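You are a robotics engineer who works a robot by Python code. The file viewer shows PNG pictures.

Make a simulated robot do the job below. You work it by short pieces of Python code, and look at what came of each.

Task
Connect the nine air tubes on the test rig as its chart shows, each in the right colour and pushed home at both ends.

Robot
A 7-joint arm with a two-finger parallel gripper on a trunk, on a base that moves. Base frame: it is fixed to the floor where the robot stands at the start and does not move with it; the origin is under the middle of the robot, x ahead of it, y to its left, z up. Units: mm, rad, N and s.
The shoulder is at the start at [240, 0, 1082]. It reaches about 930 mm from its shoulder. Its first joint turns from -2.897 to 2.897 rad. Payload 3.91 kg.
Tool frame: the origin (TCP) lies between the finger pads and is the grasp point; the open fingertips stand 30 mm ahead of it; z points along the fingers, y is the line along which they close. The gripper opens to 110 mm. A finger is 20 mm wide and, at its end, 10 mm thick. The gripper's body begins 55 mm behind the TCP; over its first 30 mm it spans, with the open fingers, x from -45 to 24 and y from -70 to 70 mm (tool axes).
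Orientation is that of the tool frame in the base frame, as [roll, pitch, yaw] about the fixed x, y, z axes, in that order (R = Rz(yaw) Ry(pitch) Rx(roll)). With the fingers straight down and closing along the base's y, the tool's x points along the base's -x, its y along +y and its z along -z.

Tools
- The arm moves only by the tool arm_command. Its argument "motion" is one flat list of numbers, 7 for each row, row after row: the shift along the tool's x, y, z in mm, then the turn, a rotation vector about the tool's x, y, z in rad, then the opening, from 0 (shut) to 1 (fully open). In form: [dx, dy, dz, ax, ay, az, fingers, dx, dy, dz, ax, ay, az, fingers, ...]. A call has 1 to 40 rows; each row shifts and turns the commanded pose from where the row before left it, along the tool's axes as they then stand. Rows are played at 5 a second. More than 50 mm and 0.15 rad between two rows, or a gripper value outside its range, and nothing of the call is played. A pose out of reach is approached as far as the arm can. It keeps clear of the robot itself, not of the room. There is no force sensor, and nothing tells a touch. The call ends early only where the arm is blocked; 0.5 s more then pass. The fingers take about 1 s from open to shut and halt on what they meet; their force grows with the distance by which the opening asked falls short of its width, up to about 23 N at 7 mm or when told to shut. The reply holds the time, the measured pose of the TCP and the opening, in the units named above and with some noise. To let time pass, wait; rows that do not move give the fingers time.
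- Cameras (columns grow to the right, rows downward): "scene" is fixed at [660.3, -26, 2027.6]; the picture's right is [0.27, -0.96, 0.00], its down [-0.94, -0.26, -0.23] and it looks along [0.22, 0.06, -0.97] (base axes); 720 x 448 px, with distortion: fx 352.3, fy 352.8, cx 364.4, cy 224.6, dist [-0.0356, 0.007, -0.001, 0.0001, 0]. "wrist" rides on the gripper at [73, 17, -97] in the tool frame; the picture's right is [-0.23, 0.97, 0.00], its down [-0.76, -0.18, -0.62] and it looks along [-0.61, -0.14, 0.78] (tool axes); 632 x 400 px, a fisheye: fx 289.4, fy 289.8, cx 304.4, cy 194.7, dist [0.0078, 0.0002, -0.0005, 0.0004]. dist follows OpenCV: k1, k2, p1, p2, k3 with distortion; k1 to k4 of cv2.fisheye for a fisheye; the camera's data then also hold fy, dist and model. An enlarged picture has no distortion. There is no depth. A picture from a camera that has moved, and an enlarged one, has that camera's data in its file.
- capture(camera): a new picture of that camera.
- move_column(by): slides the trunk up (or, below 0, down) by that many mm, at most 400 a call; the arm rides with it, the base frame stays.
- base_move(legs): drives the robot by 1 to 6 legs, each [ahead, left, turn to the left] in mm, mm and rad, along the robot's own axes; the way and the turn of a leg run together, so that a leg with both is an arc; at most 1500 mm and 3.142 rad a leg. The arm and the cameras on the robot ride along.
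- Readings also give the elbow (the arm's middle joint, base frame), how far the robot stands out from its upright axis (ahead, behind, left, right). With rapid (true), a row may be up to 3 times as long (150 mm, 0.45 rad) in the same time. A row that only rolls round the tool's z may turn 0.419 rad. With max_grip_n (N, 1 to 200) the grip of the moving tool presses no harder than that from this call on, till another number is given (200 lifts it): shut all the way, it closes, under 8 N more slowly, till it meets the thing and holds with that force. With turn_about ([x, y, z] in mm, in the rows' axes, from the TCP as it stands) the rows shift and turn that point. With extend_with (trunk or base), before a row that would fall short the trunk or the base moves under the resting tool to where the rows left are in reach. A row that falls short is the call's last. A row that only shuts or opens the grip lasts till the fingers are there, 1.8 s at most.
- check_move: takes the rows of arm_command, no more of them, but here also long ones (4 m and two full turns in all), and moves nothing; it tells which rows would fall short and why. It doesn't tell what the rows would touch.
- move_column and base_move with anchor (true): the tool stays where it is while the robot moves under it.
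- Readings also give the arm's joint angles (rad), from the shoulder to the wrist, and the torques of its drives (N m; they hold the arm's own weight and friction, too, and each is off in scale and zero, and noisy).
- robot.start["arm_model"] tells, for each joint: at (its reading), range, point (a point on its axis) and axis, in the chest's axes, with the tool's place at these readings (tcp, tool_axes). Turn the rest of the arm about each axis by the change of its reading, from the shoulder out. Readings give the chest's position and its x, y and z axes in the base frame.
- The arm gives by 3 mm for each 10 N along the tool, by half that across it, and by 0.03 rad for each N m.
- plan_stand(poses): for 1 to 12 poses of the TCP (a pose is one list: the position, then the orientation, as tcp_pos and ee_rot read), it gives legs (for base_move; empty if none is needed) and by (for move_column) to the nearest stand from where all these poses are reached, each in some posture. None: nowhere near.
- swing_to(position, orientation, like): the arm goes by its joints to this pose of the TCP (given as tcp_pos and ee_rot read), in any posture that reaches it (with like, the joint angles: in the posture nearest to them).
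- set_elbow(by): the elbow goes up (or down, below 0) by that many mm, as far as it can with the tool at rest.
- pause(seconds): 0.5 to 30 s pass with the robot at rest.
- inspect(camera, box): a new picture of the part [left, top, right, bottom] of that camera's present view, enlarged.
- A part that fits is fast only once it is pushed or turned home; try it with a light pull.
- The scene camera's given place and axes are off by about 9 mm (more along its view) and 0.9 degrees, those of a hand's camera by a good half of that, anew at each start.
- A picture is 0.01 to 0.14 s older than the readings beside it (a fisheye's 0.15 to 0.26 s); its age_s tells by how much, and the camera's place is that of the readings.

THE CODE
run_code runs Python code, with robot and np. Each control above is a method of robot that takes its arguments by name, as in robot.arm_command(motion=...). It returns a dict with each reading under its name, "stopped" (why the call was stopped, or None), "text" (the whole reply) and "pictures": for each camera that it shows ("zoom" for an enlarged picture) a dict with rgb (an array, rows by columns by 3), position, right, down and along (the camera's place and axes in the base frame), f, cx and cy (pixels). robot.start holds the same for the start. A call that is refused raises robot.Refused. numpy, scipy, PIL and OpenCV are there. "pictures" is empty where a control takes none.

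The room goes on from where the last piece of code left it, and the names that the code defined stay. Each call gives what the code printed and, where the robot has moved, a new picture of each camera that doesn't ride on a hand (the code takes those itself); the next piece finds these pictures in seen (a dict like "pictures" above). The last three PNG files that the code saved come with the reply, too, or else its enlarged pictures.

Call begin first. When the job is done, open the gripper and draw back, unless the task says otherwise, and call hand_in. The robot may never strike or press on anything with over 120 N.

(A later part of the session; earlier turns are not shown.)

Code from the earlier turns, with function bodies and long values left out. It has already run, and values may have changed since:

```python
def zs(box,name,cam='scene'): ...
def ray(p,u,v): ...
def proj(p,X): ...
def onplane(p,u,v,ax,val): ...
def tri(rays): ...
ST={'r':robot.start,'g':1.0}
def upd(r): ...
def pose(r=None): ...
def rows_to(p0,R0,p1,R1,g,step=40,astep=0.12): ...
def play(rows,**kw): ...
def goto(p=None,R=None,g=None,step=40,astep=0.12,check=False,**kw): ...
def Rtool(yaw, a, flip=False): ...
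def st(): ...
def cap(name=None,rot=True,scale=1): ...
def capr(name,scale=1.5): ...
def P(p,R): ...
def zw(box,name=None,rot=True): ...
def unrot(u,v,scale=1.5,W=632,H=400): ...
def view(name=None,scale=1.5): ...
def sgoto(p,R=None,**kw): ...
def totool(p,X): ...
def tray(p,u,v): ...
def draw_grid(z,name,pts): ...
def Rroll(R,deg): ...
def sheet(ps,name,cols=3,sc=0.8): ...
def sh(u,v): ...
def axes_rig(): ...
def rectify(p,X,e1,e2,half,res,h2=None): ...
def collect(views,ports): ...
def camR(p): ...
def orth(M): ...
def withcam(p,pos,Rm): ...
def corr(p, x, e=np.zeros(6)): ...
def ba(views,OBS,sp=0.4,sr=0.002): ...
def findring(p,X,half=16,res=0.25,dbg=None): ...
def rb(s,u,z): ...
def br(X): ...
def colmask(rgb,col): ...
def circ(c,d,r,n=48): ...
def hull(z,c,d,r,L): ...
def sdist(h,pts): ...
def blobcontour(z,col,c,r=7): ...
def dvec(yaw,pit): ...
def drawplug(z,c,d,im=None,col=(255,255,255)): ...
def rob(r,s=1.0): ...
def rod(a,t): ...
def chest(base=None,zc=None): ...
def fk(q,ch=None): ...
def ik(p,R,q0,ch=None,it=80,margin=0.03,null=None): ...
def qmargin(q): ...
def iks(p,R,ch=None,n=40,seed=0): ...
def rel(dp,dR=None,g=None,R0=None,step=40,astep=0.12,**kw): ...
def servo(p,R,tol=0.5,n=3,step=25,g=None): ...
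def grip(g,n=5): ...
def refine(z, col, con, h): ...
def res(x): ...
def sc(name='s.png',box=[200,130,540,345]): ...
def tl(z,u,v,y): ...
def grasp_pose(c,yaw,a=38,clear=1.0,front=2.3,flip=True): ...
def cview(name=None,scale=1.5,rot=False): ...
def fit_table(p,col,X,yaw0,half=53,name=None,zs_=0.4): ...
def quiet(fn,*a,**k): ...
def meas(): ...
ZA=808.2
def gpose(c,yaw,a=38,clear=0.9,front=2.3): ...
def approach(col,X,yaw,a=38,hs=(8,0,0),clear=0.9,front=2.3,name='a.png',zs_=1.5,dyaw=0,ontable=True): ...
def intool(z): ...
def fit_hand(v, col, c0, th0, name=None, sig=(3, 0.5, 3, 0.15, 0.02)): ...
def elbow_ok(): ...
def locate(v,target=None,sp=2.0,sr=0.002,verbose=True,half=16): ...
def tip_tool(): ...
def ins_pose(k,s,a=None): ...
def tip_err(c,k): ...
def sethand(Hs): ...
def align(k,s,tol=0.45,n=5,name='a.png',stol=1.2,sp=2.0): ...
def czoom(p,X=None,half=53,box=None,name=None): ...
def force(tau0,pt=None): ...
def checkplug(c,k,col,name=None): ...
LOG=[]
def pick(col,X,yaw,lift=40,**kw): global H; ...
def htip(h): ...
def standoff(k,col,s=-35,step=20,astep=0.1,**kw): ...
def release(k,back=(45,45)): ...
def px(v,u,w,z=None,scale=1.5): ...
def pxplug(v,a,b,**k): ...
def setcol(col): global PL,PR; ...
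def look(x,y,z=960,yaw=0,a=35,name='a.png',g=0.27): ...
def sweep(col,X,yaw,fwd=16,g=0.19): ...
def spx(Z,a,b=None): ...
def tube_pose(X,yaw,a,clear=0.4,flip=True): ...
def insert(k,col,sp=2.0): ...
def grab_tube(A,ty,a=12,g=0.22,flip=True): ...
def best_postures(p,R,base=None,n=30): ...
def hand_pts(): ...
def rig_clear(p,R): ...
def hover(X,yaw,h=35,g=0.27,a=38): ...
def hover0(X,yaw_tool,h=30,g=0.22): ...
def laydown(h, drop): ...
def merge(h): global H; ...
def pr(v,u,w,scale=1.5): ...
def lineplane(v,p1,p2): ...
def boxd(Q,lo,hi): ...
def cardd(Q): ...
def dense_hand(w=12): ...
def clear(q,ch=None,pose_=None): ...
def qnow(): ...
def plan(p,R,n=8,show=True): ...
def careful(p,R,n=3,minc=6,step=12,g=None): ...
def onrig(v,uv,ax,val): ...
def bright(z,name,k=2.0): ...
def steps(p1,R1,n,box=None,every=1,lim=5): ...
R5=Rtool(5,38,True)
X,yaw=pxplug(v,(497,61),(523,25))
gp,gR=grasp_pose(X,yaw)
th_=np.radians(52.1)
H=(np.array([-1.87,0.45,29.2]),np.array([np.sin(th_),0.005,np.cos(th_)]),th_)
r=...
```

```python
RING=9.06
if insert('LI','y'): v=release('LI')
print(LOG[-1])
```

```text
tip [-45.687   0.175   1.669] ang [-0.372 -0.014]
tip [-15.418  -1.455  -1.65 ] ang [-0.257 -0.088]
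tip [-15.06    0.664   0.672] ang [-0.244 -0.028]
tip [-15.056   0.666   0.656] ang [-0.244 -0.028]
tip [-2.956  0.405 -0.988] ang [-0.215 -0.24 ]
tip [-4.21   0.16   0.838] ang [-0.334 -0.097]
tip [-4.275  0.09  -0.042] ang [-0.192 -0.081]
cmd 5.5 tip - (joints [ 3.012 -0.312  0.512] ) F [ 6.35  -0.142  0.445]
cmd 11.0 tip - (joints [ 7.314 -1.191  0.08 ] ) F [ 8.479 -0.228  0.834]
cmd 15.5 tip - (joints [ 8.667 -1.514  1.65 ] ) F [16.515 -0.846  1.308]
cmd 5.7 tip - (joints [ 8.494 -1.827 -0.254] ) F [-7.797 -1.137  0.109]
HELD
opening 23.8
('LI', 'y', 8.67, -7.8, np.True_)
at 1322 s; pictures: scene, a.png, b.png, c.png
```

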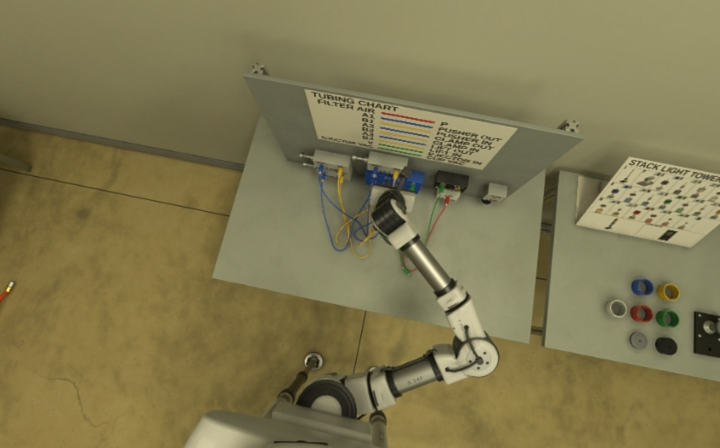

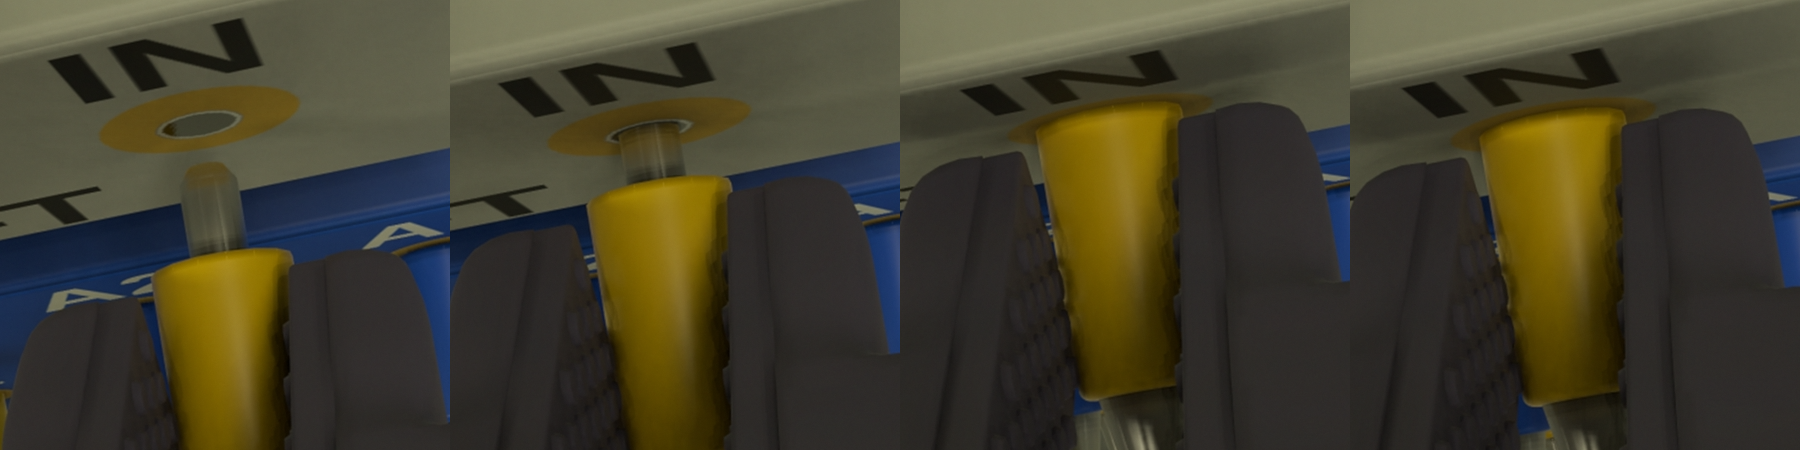

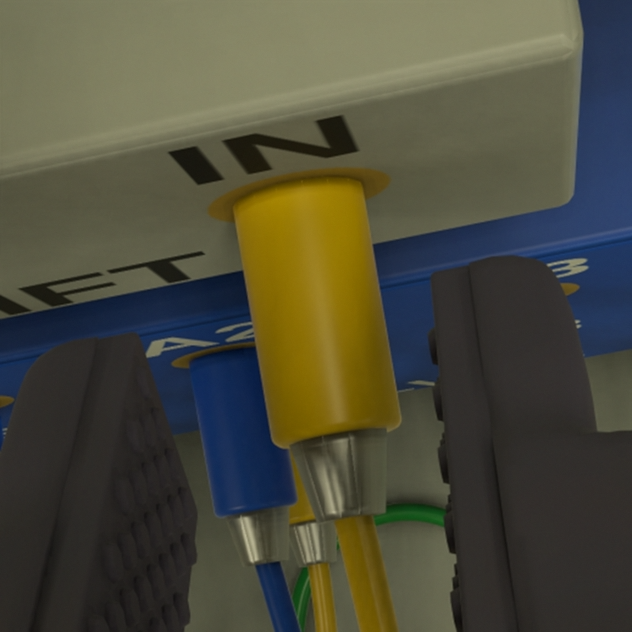

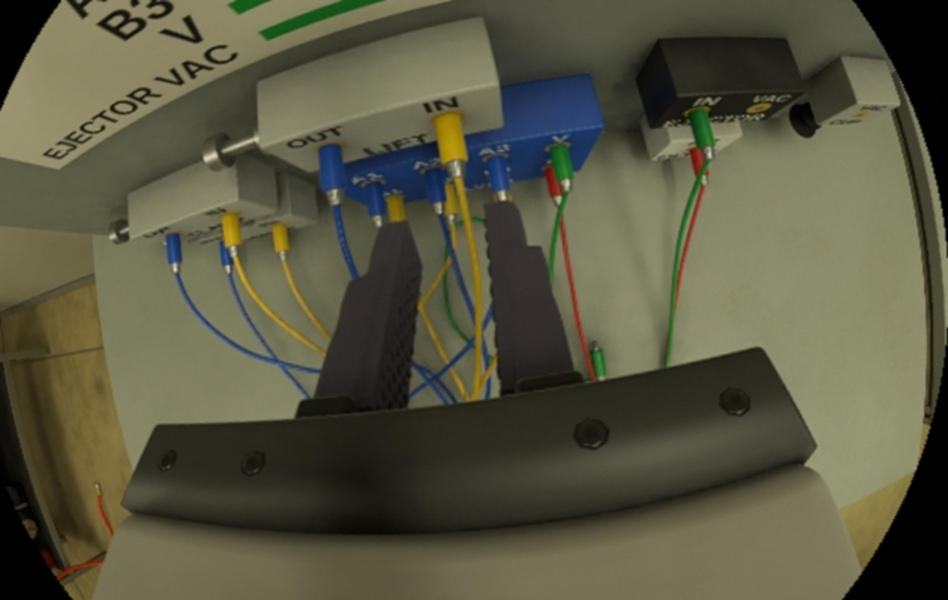

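```python
sgoto([930,-40,1110],Rtool(5,30,True))
upd(robot.base_move(legs=[[-130,0,0]]));upd(robot.pause(seconds=2));st()
v=look(790,-150,960,5,25,'a.png',g=0.22)
z=czoom(v,np.array([850,-130,ZA]),half=90,name='b.png')
setcol('g')
```

```text
t 1326.1 tcp [801.6, -50.8, 1110.5] rot [-3.137, -0.527, 0.082] open 23.8 q [1.213, 1.799, -1.204, 2.033, -1.595, 1.44, 0.867] elbow [478.4, -328.6, 1198.0] base [63.8, -39.6, 0.065] trunk [-620.0, 63.0]
t 1328.6 tcp [790.2, -148.6, 959.4] rot [3.137, -0.435, 0.085] open 23.8 q [1.417, 1.592, -1.47, 2.08, -1.772, 1.304, 0.672] elbow [412.7, -370.4, 1114.4] base [63.8, -39.6, 0.065] trunk [-620.0, 63.0]
at 1329 s; pictures: scene, a.png, b.png
```

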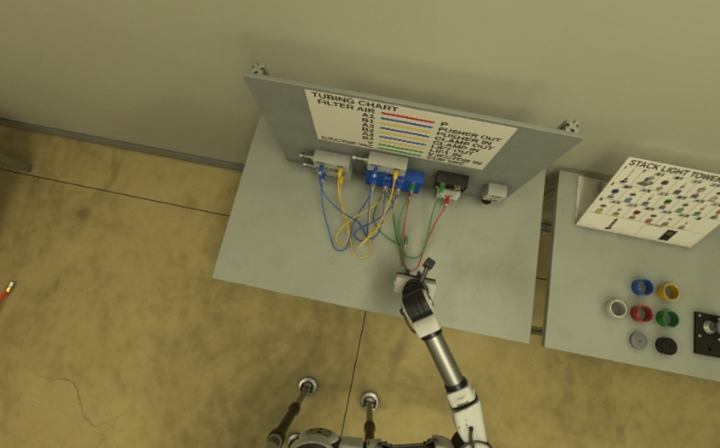

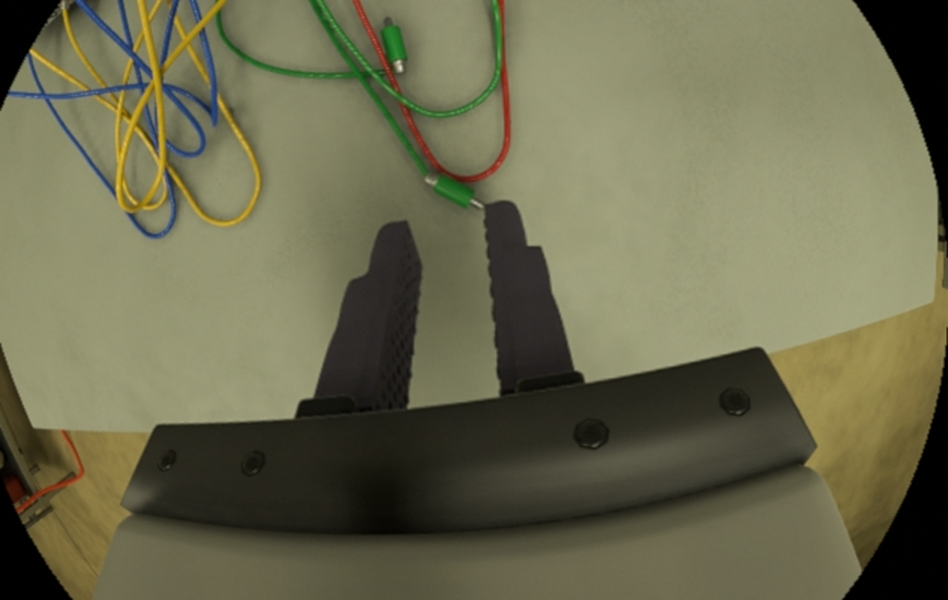

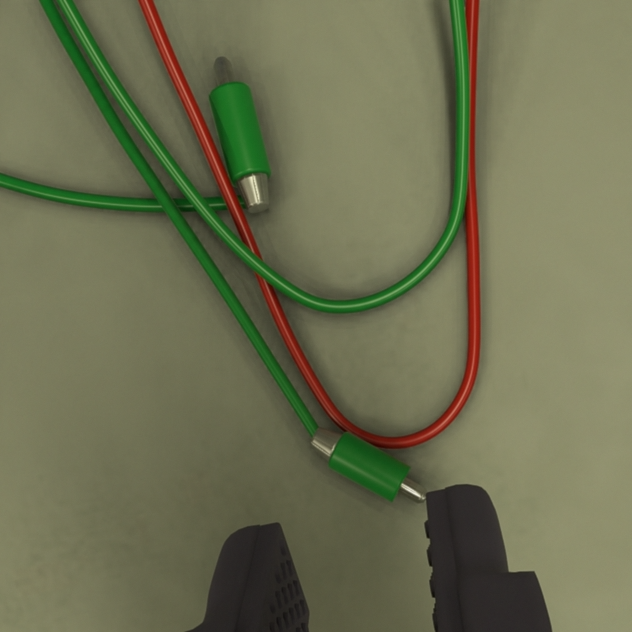

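```python
X=onplane(z,370,467,2,ZA);B=onplane(z,422,496,2,ZA);yaw=np.degrees(np.arctan2(*(B-X)[[1,0]]));print(X,yaw)
gp,gR=grasp_pose(X,yaw)
for b in [None,(64,60,0.064),(64,140,0.064),(0,60,0.064)]: best_postures(gp,gR,b)
```

```text
[ 817.799 -139.303  808.2  ] -124.94221962838357
None neg None pos (array([ 0.574,  1.816, -2.242,  1.332, -1.328,  1.643,  2.837]), np.float64(0.16))
(64, 60, 0.064) neg None pos (array([ 0.747,  1.808, -2.229,  1.329, -1.435,  1.615,  2.699]), np.float64(0.3))
(64, 140, 0.064) neg None pos (array([ 0.875,  1.731, -2.137,  1.234, -1.594,  1.649,  2.547]), np.float64(0.36))
(0, 60, 0.064) neg None pos (array([ 0.584,  1.703, -2.241,  0.95 , -1.441,  1.663,  2.515]), np.float64(0.32))
at 1329 s; pictures: none, as the robot has not moved
```

```python
sgoto([800,-290,1020],Rtool(-60,30,True),g=0.22)
upd(robot.base_move(legs=[[0,160,0]]));upd(robot.pause(seconds=2));st()
h=dvec(np.radians(yaw),0)
r=sgoto(gp+h*25+[0,0,130],gR,g=0.22);st();elbow_ok()
r=sgoto(gp+h*10+[0,0,35],gR,g=0.22);upd(robot.pause(seconds=0.5));st()
v=cview('a.png');ff=fit_table(v,'g',X,yaw,zs_=1.5,name='b.png');Z=zs([330,200,480,310],'c.png')
```

```text
t 1335.0 tcp [793.6, -130.9, 1018.0] rot [3.141, -0.523, -1.042] open 23.8 q [1.379, 1.742, -1.463, 1.84, -1.899, 1.625, 1.552] elbow [418.6, -195.9, 1171.1] base [53.1, 122.4, 0.066] trunk [-620.0, 63.0]
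t 1338.2 tcp [812.6, -147.1, 964.2] rot [3.139, -0.662, -2.179] open 23.8 q [0.949, 1.868, -1.932, 1.278, -1.581, 1.855, 2.459] elbow [537.9, -109.5, 1196.6] base [53.1, 122.4, 0.066] trunk [-620.0, 63.0]
t 1339.8 tcp [821.7, -134.1, 867.1] rot [3.139, -0.662, -2.179] open 23.8 q [0.887, 1.721, -2.012, 1.225, -1.648, 1.759, 2.527] elbow [560.6, -105.5, 1143.1] base [53.1, 122.4, 0.066] trunk [-620.0, 63.0]
plug [ 816.756 -138.347  808.115] yaw -124.5 pitch 0.2 med 0.34 n 444/653
at 1340 s; pictures: scene, a.png, b.png, c.png
```

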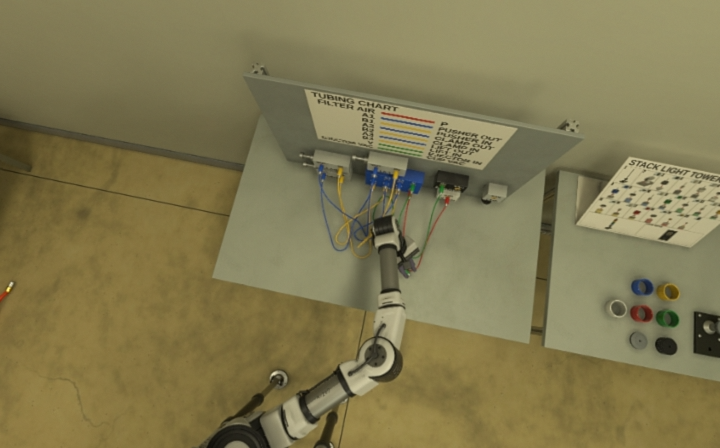

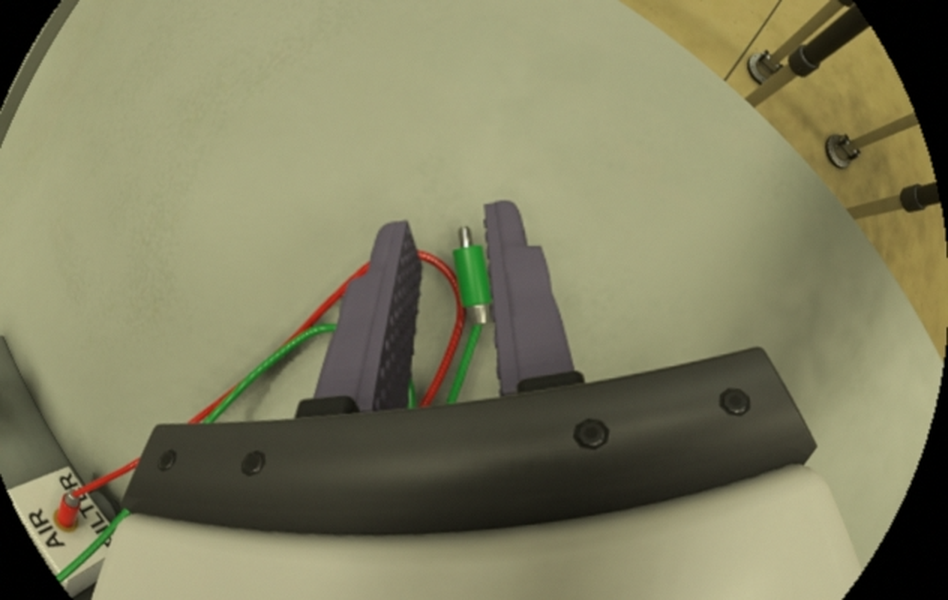

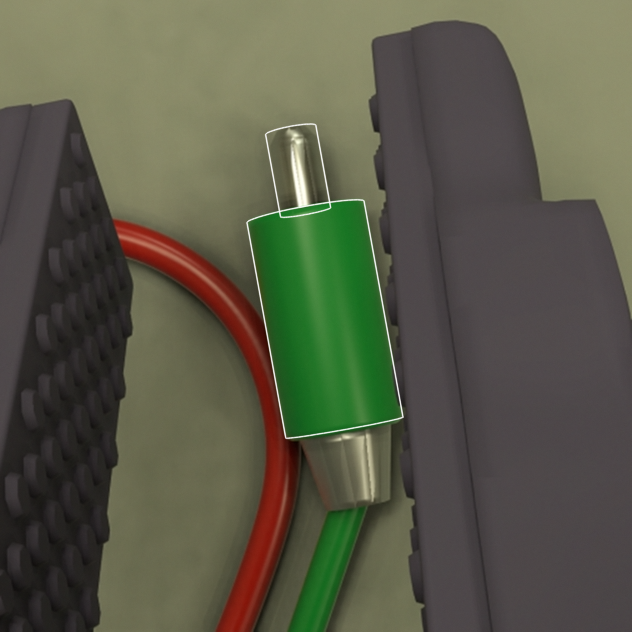

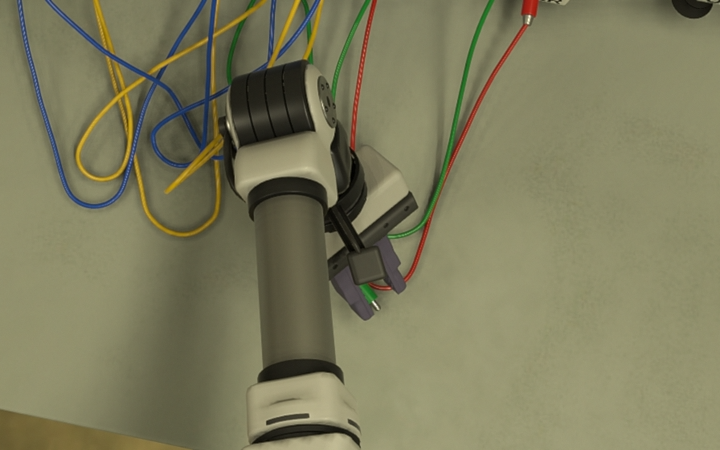

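```python
ff=sweep('g',ff[0],ff[1],fwd=30,g=0.2)
v=cview('a.png');ff=fit_table(v,'g',ff[0],ff[1],zs_=1.5,name='b.png');st()
```

```text
plug [ 816.738 -138.277  808.186] yaw -124.5 pitch 0.1 med 0.34 n 443/655
plug [ 820.219 -132.401  808.019] yaw -124.6 pitch -3.3 med 0.35 n 742/809
t 1345.9 tcp [825.3, -124.7, 831.2] rot [3.136, -0.666, -2.177] open 21.9 q [0.85, 1.662, -2.042, 1.187, -1.67, 1.726, 2.552] elbow [567.4, -96.1, 1124.8] base [53.1, 122.4, 0.066] trunk [-620.0, 63.0]
at 1346 s; pictures: scene, a.png, b.png
```

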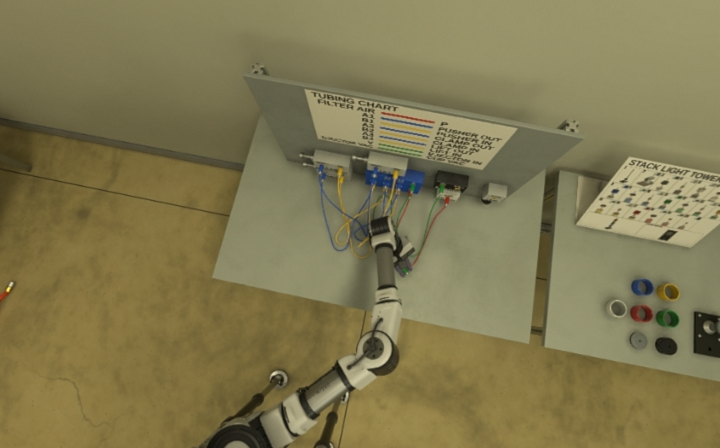

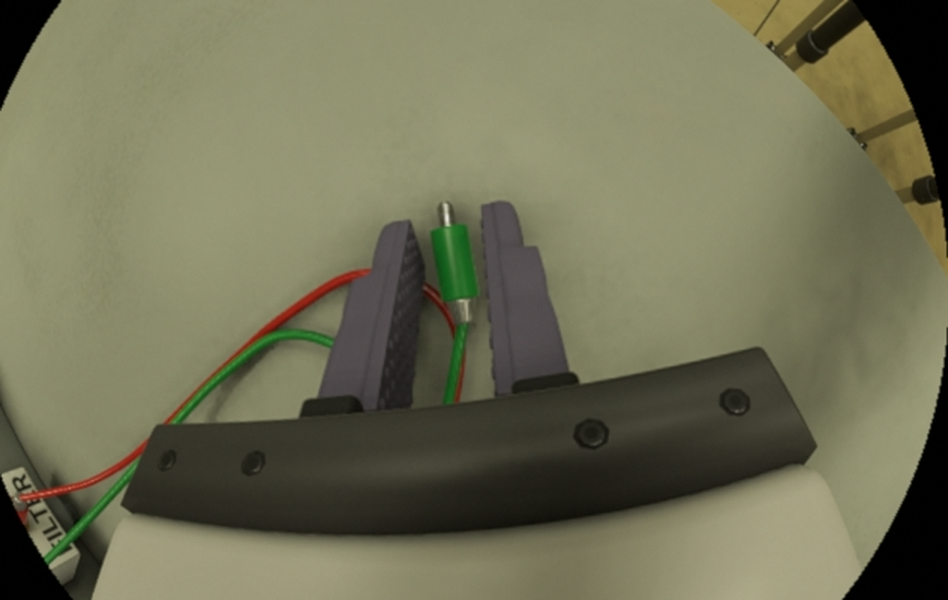

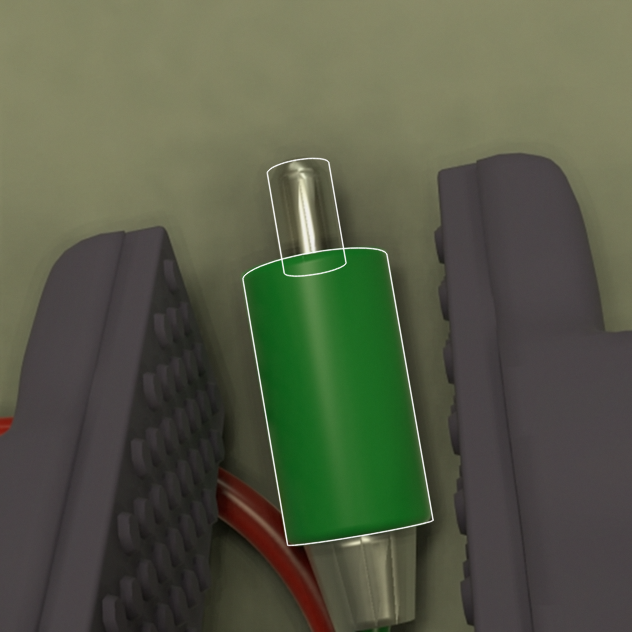

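```python
r=grip(0,3)
rel([0,0,2],step=2);rel([-65,-25,0],step=5);rel([0,0,-1.5],step=2);upd(robot.pause(seconds=0.5))
cview('a.png')
grip(0.27,3);upd(robot.pause(seconds=0.5));rel([0,0,18],step=6);upd(robot.pause(seconds=0.5));st()
v=cview('b.png');Z=zs([330,170,500,310],'c.png')
```

```text
opening 11.6
opening 29.1
t 1355.0 tcp [760.0, -150.5, 848.3] rot [3.138, -0.665, -2.178] open 29.1 q [1.047, 1.752, -2.037, 1.48, -1.663, 1.712, 2.63] elbow [517.3, -144.3, 1154.3] base [53.1, 122.4, 0.066] trunk [-620.0, 63.0]
at 1355 s; pictures: scene, a.png, b.png, c.png
```

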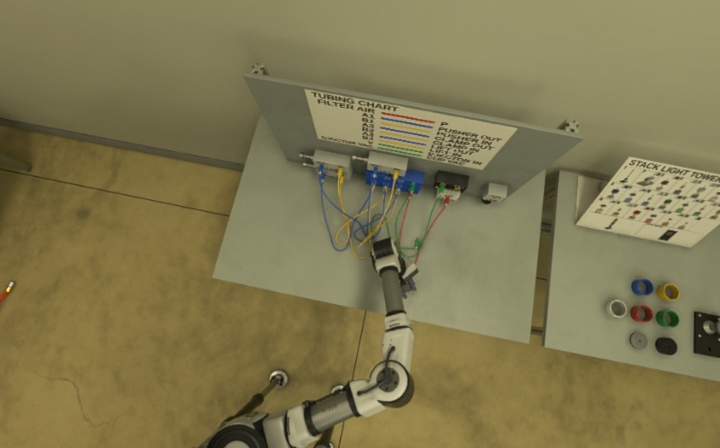

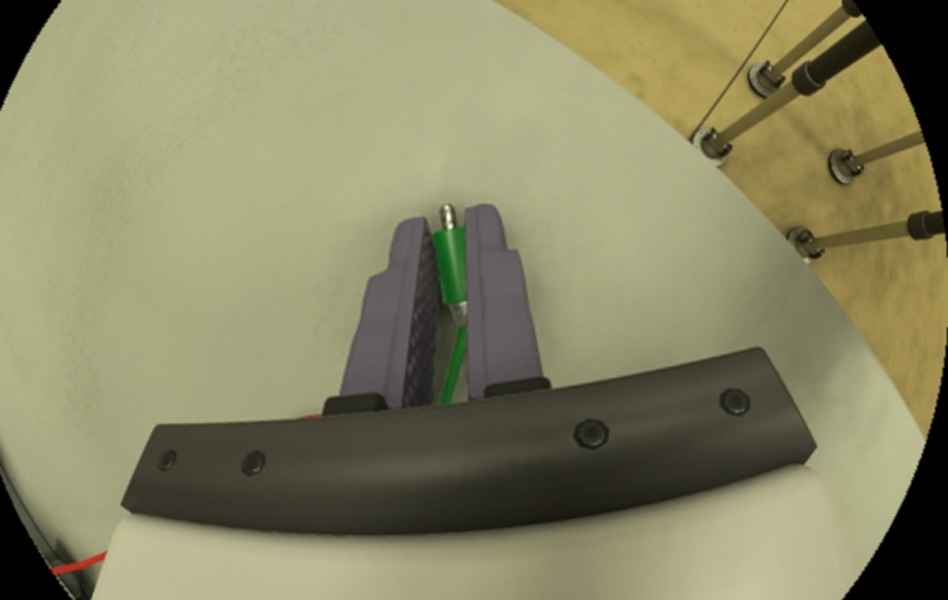

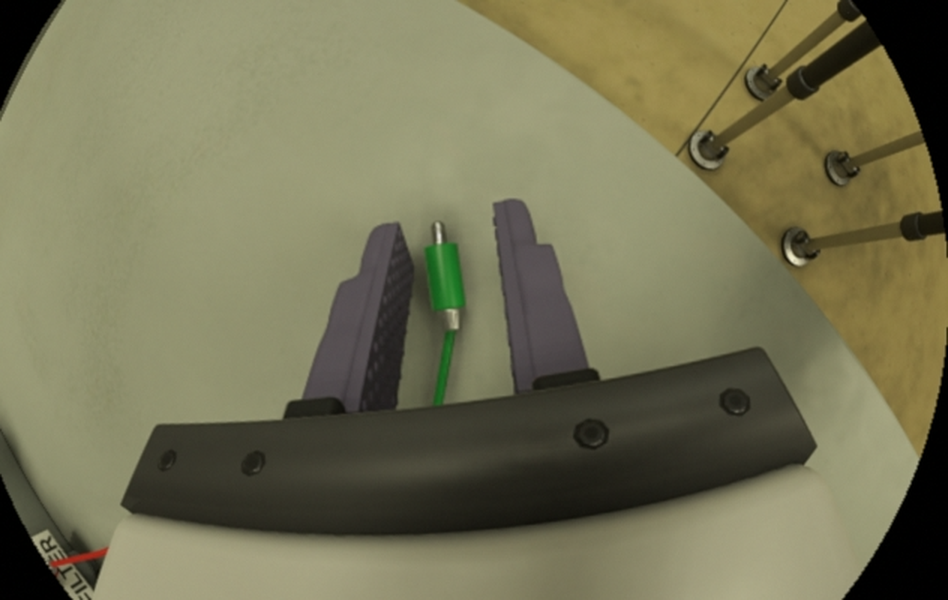

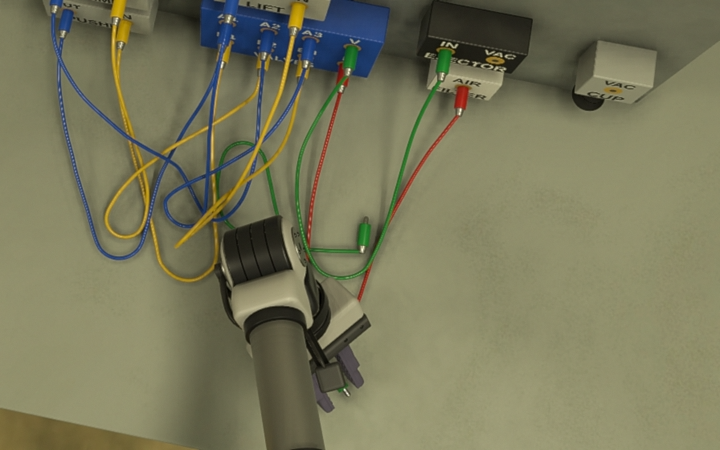

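```python
X,yaw=pxplug(v,(445,277),(438,225));print(X,yaw)
h_=pick('g',X,yaw,lift=40,hs=(12,0,0))
```

```text
[ 763.612 -160.007  808.2  ] -126.89546671030833
plug [ 763.802 -159.751  807.629] yaw -126.0 pitch -3.7 med 0.46 n 675/730
plug [ 763.959 -159.77   807.302] yaw -126.2 pitch -2.1 med 0.37 n 646/756
plug [ 763.503 -159.858  806.595] yaw -126.3 pitch -0.8 med 0.47 n 664/820
left [ 0.191 -0.209  0.095] ang 0.010
pre [-1.521  0.452 29.4  ] th 51.2 tip [14.691  0.652 42.427]
opening 11.9
in hand [ 0.735  0.271 26.831] th 53.9 side 2.0 med 0.27 n 160/846 tip [17.525  0.988 39.085]
H tip [14.692  0.554 42.427] th 51.2
at 1360 s; pictures: scene, a.png, b.png
```

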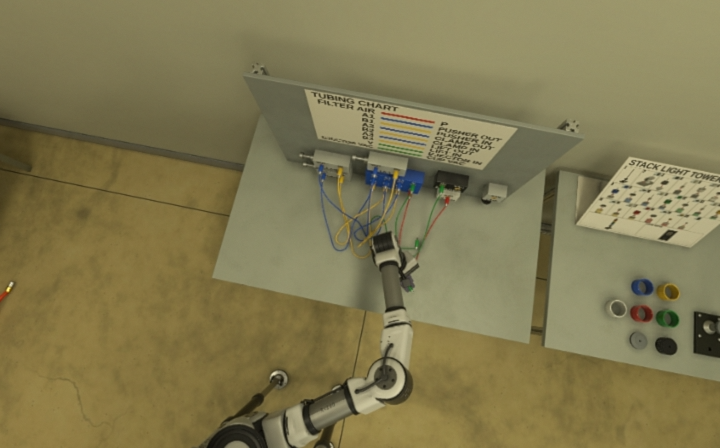

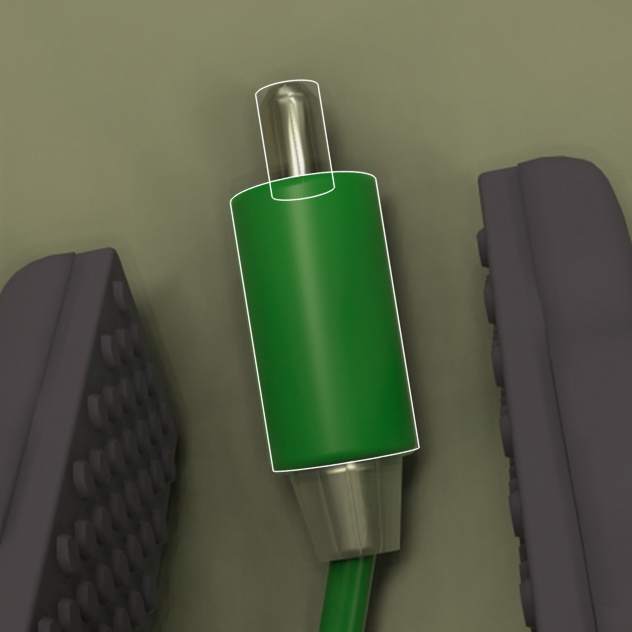

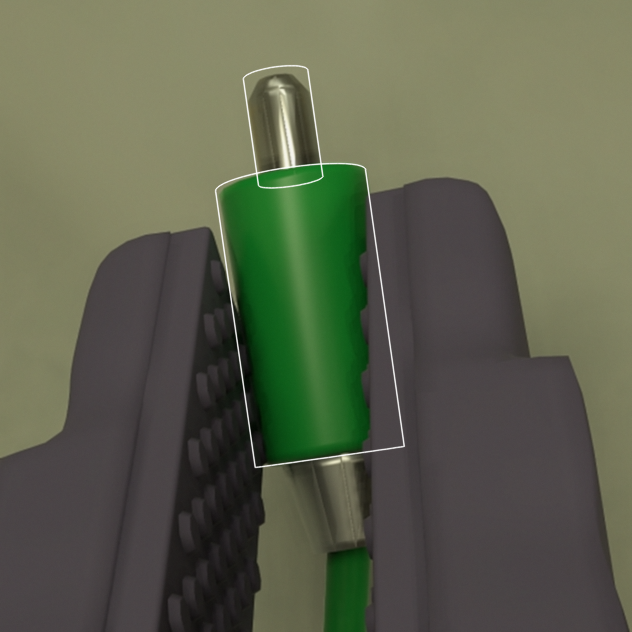

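```python
steps([720,-120,1000],Rtool(-60,38,True),4,box=[340,170,480,290],every=2,lim=6)
v=cview('a.png')
```

```text
[760.7, -140.2, 901.4] [ 0.032 -0.477 -1.089]
[747.2, -131.6, 935.0] [ 0.463 -0.211 -0.879]
[731.3, -127.1, 967.8] [ 0.876 -0.227 -0.994]
[721.5, -120.5, 999.1] [ 0.986 -0.444 -0.85 ]
t 1367.8 tcp [721.5, -120.5, 999.1] rot [3.137, -0.661, -1.051] open 11.9 q [1.545, 1.897, -1.583, 2.164, -1.957, 1.508, 1.794] elbow [355.5, -203.3, 1217.4] base [53.1, 122.4, 0.066] trunk [-620.0, 63.0]
at 1368 s; pictures: scene, c.png, a.png
```

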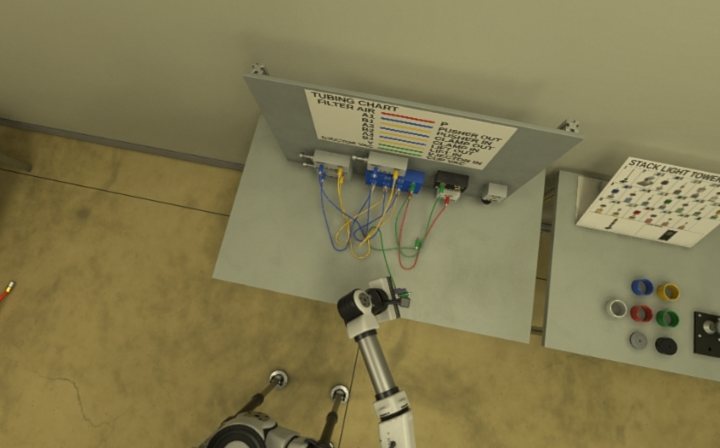

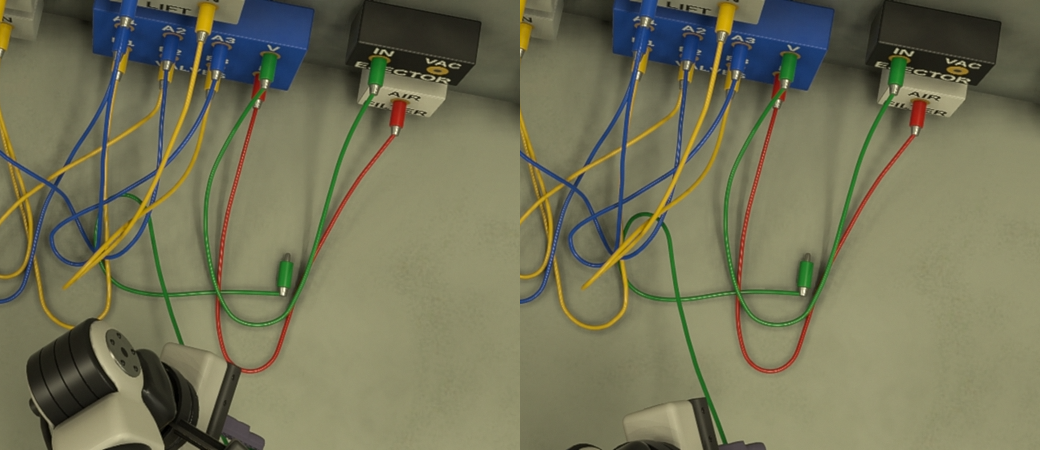

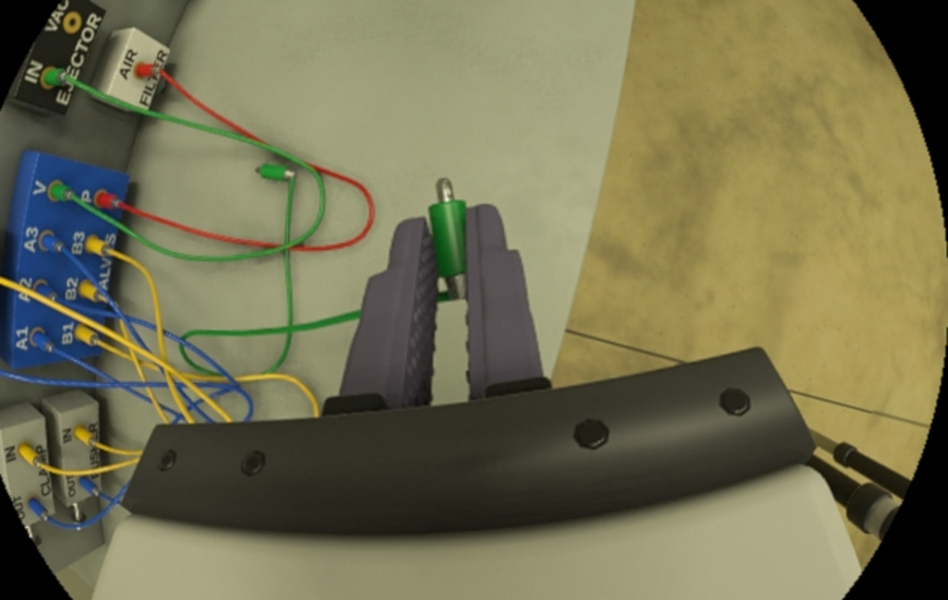

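```python
steps([690,-120,1200],Rtool(-60,38,True),6,box=[340,170,480,290],every=2,lim=5)
v=cview('a.png')
```

```text
[715.8, -120.9, 1033.0] [ 0.505 -0.093 -0.248]
[712.3, -119.6, 1067.0] [ 0.487 -0.636 -0.759]
[705.1, -119.1, 1099.6] [ 0.733 -0.973 -0.992]
[699.8, -120.4, 1133.0] [-0.103  0.143  0.303]
[696.9, -121.0, 1167.1] [ 0.372 -0.431 -0.526]
[688.1, -119.1, 1198.1] [ 0.27  -0.196 -0.195]
t 1379.4 tcp [688.1, -119.1, 1198.1] rot [-3.141, -0.661, -1.05] open 11.9 q [1.614, 1.957, -1.075, 2.012, -1.679, 1.826, 1.51] elbow [328.7, -193.3, 1255.1] base [53.1, 122.4, 0.066] trunk [-620.0, 63.0]
at 1379 s; pictures: scene, c.png, a.png
```

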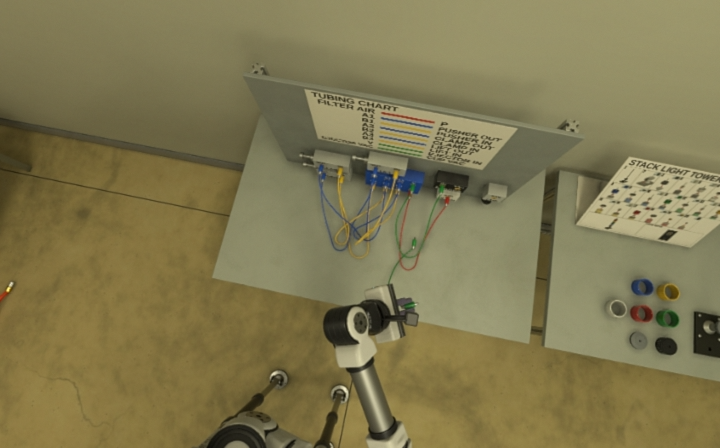

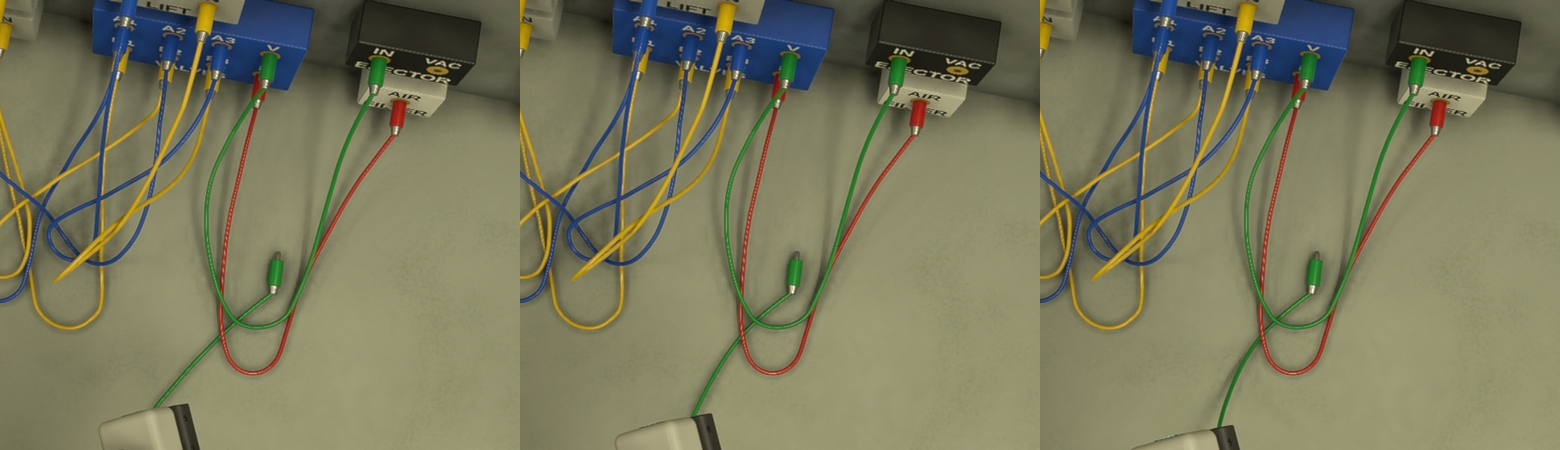

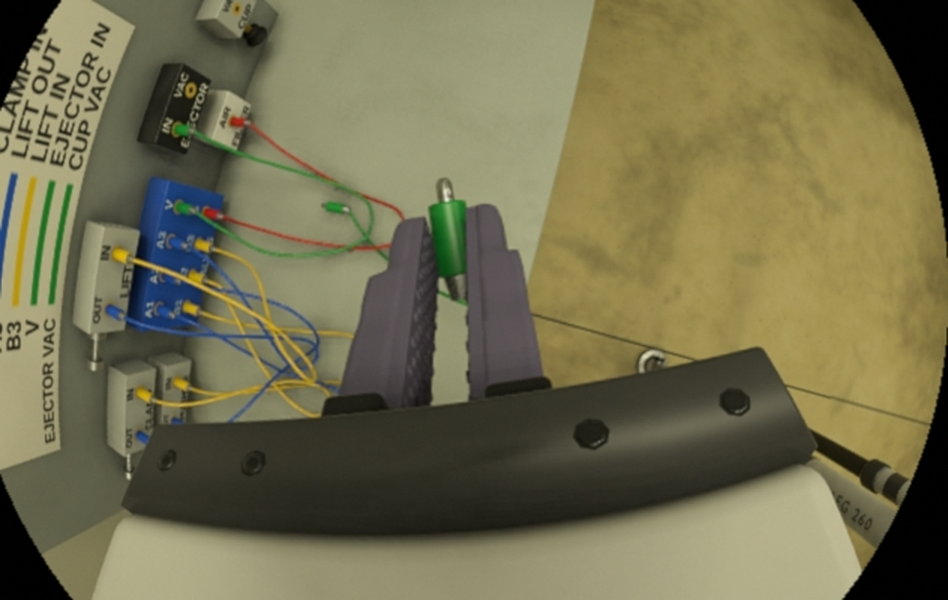

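```python
sgoto([640,-330,1190],Rtool(-60,38,True),step=12);upd(robot.pause(seconds=0.5));st()
steps([560,-480,1230],Rtool(-60,38,True),6,box=[360,190,500,310],every=2,lim=4)
v=cview('a.png')
```

```text
t 1384.2 tcp [642.8, -330.3, 1189.7] rot [3.14, -0.669, -1.047] open 11.9 q [1.855, 1.812, -1.126, 1.735, -1.827, 1.609, 0.983] elbow [246.1, -213.9, 1205.4] base [53.1, 122.4, 0.066] trunk [-620.0, 63.0]
[628.2, -356.3, 1197.0] [0.095 0.112 0.203]
[615.6, -377.4, 1203.8] [-0.05   0.56   0.244]
[601.7, -406.2, 1209.8] [0.04  0.21  0.133]
[587.1, -431.3, 1217.5] [0.164 0.558 0.478]
[574.5, -456.5, 1222.1] [0.117 0.495 0.256]
[560.3, -477.2, 1230.7] [-0.019  0.324  0.159]
t 1395.0 tcp [560.3, -477.2, 1230.7] rot [3.134, -0.658, -1.042] open 11.9 q [1.901, 1.826, -1.096, 1.299, -1.791, 1.527, 0.518] elbow [232.0, -206.0, 1210.9] base [53.1, 122.4, 0.066] trunk [-620.0, 63.0]
at 1395 s; pictures: scene, c.png, a.png
```

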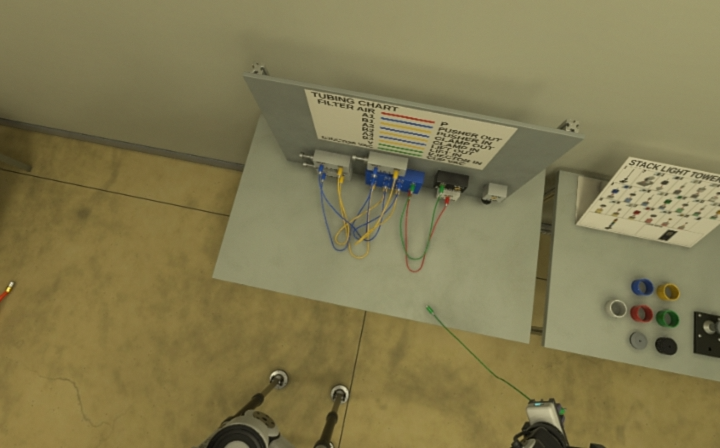

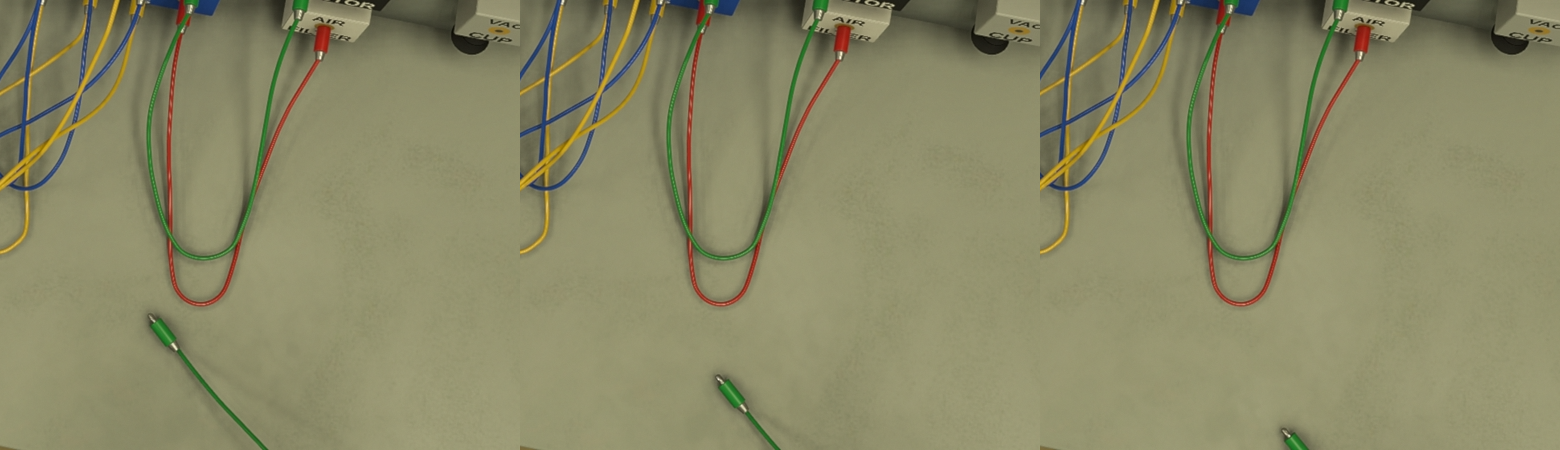

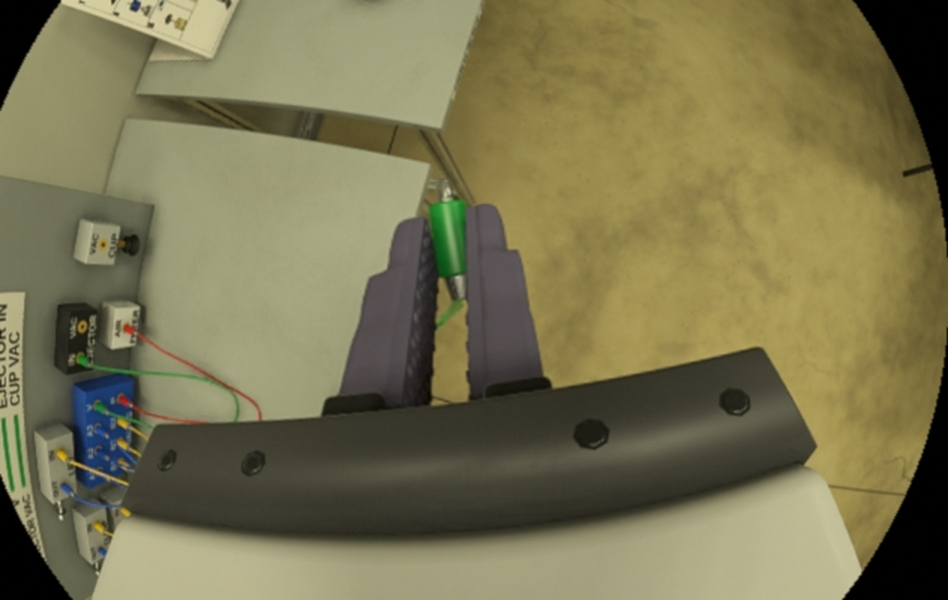

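```python
sgoto([700,-380,1255],Rtool(-50,38,True),step=12)
sgoto([800,-270,1255],Rtool(-25,38,True),step=12);upd(robot.pause(seconds=0.5));st()
Z=zs([360,200,560,360],'a.png')
upd(robot.base_move(legs=[[110,-240,0]]));upd(robot.pause(seconds=2));st()
Z=zs([360,200,560,360],'b.png');v=cview('c.png')
```

```text
t 1402.1 tcp [796.6, -267.6, 1255.7] rot [-3.141, -0.668, -0.441] open 11.9 q [1.48, 1.873, -1.079, 1.33, -1.658, 1.501, 0.419] elbow [373.6, -192.8, 1226.6] base [53.1, 122.4, 0.066] trunk [-620.0, 63.0]
t 1407.3 tcp [922.1, -502.6, 1255.9] rot [3.14, -0.668, -0.441] open 11.9 q [1.48, 1.873, -1.079, 1.33, -1.658, 1.503, 0.419] elbow [501.1, -428.2, 1228.5] base [180.1, -118.0, 0.064] trunk [-619.0, 64.0]
at 1407 s; pictures: scene, a.png, b.png, c.png
```

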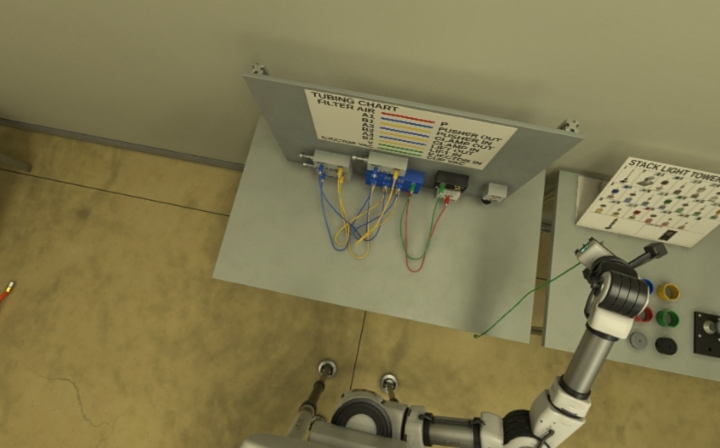

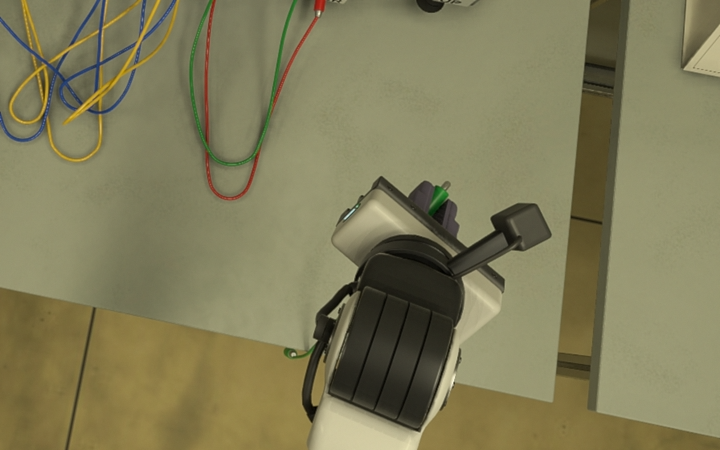

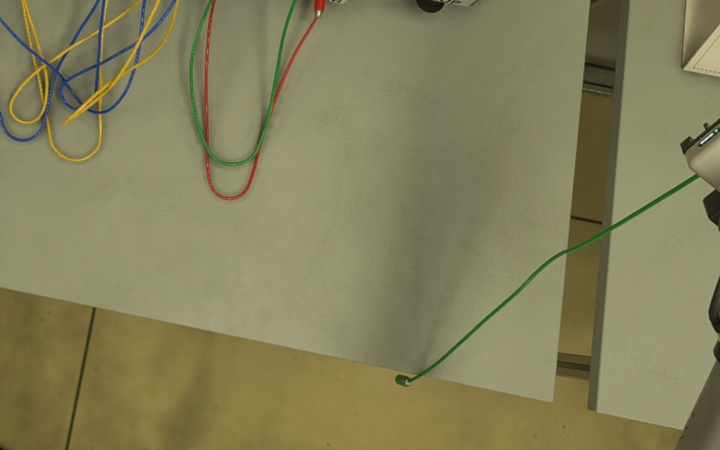

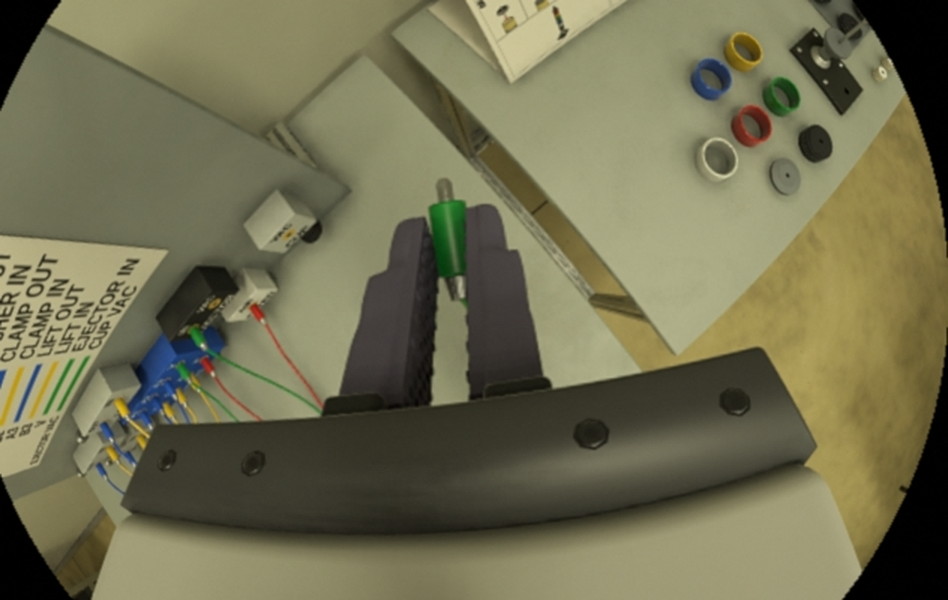

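```python
steps([770,-420,1300],Rtool(-15,38,True),3,lim=4)
steps([770,-400,1450],Rtool(-10,38,True),4,lim=4)
upd(robot.pause(seconds=2));st()
Z=zs([400,200,660,440],'b.png');v=cview('c.png')
```

```text
[872.2, -475.3, 1269.9] [ 0.86  -0.984 -1.172]
[818.8, -446.4, 1285.9] [ 0.682 -0.729 -1.03 ]
[771.6, -419.4, 1300.6] [ 0.941 -0.677 -1.161]
t 1415.2 tcp [771.6, -419.4, 1300.6] rot [-3.135, -0.662, -0.262] open 11.9 q [1.805, 1.833, -0.778, 1.749, -1.395, 1.662, 0.429] elbow [383.3, -440.1, 1220.7] base [180.1, -118.0, 0.064] trunk [-619.0, 64.0]
[769.6, -414.7, 1336.9] [ 0.723 -0.344 -0.858]
[771.0, -410.2, 1375.1] [ 0.63   0.263 -0.819]
[772.1, -405.2, 1413.1] [ 0.604  0.605 -0.739]
NOT MOVED: would fall short: row 2, 3, 4, 5 (row 2: the arm would meet the robot's body; short by 4.0 mm and 0.0 rad; the last pose is in reach with the trunk moved by 50.0 mm; with extend_with the robot looks for a place from which the rows are in reach)
t 1421.8 tcp [772.1, -405.2, 1413.1] rot [-3.14, -0.661, -0.192] open 11.9 q [1.531, 1.941, -0.548, 1.4, -1.513, 1.972, 0.321] elbow [465.8, -417.6, 1262.1] base [180.1, -118.0, 0.064] trunk [-619.0, 64.0]
t 1423.9 tcp [772.1, -405.2, 1413.1] rot [-3.14, -0.661, -0.192] open 11.9 q [1.531, 1.943, -0.548, 1.4, -1.513, 1.972, 0.321] elbow [465.8, -417.6, 1262.1] base [180.1, -118.0, 0.064] trunk [-619.0, 64.0]
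at 1424 s; pictures: scene, b.png, c.png
```

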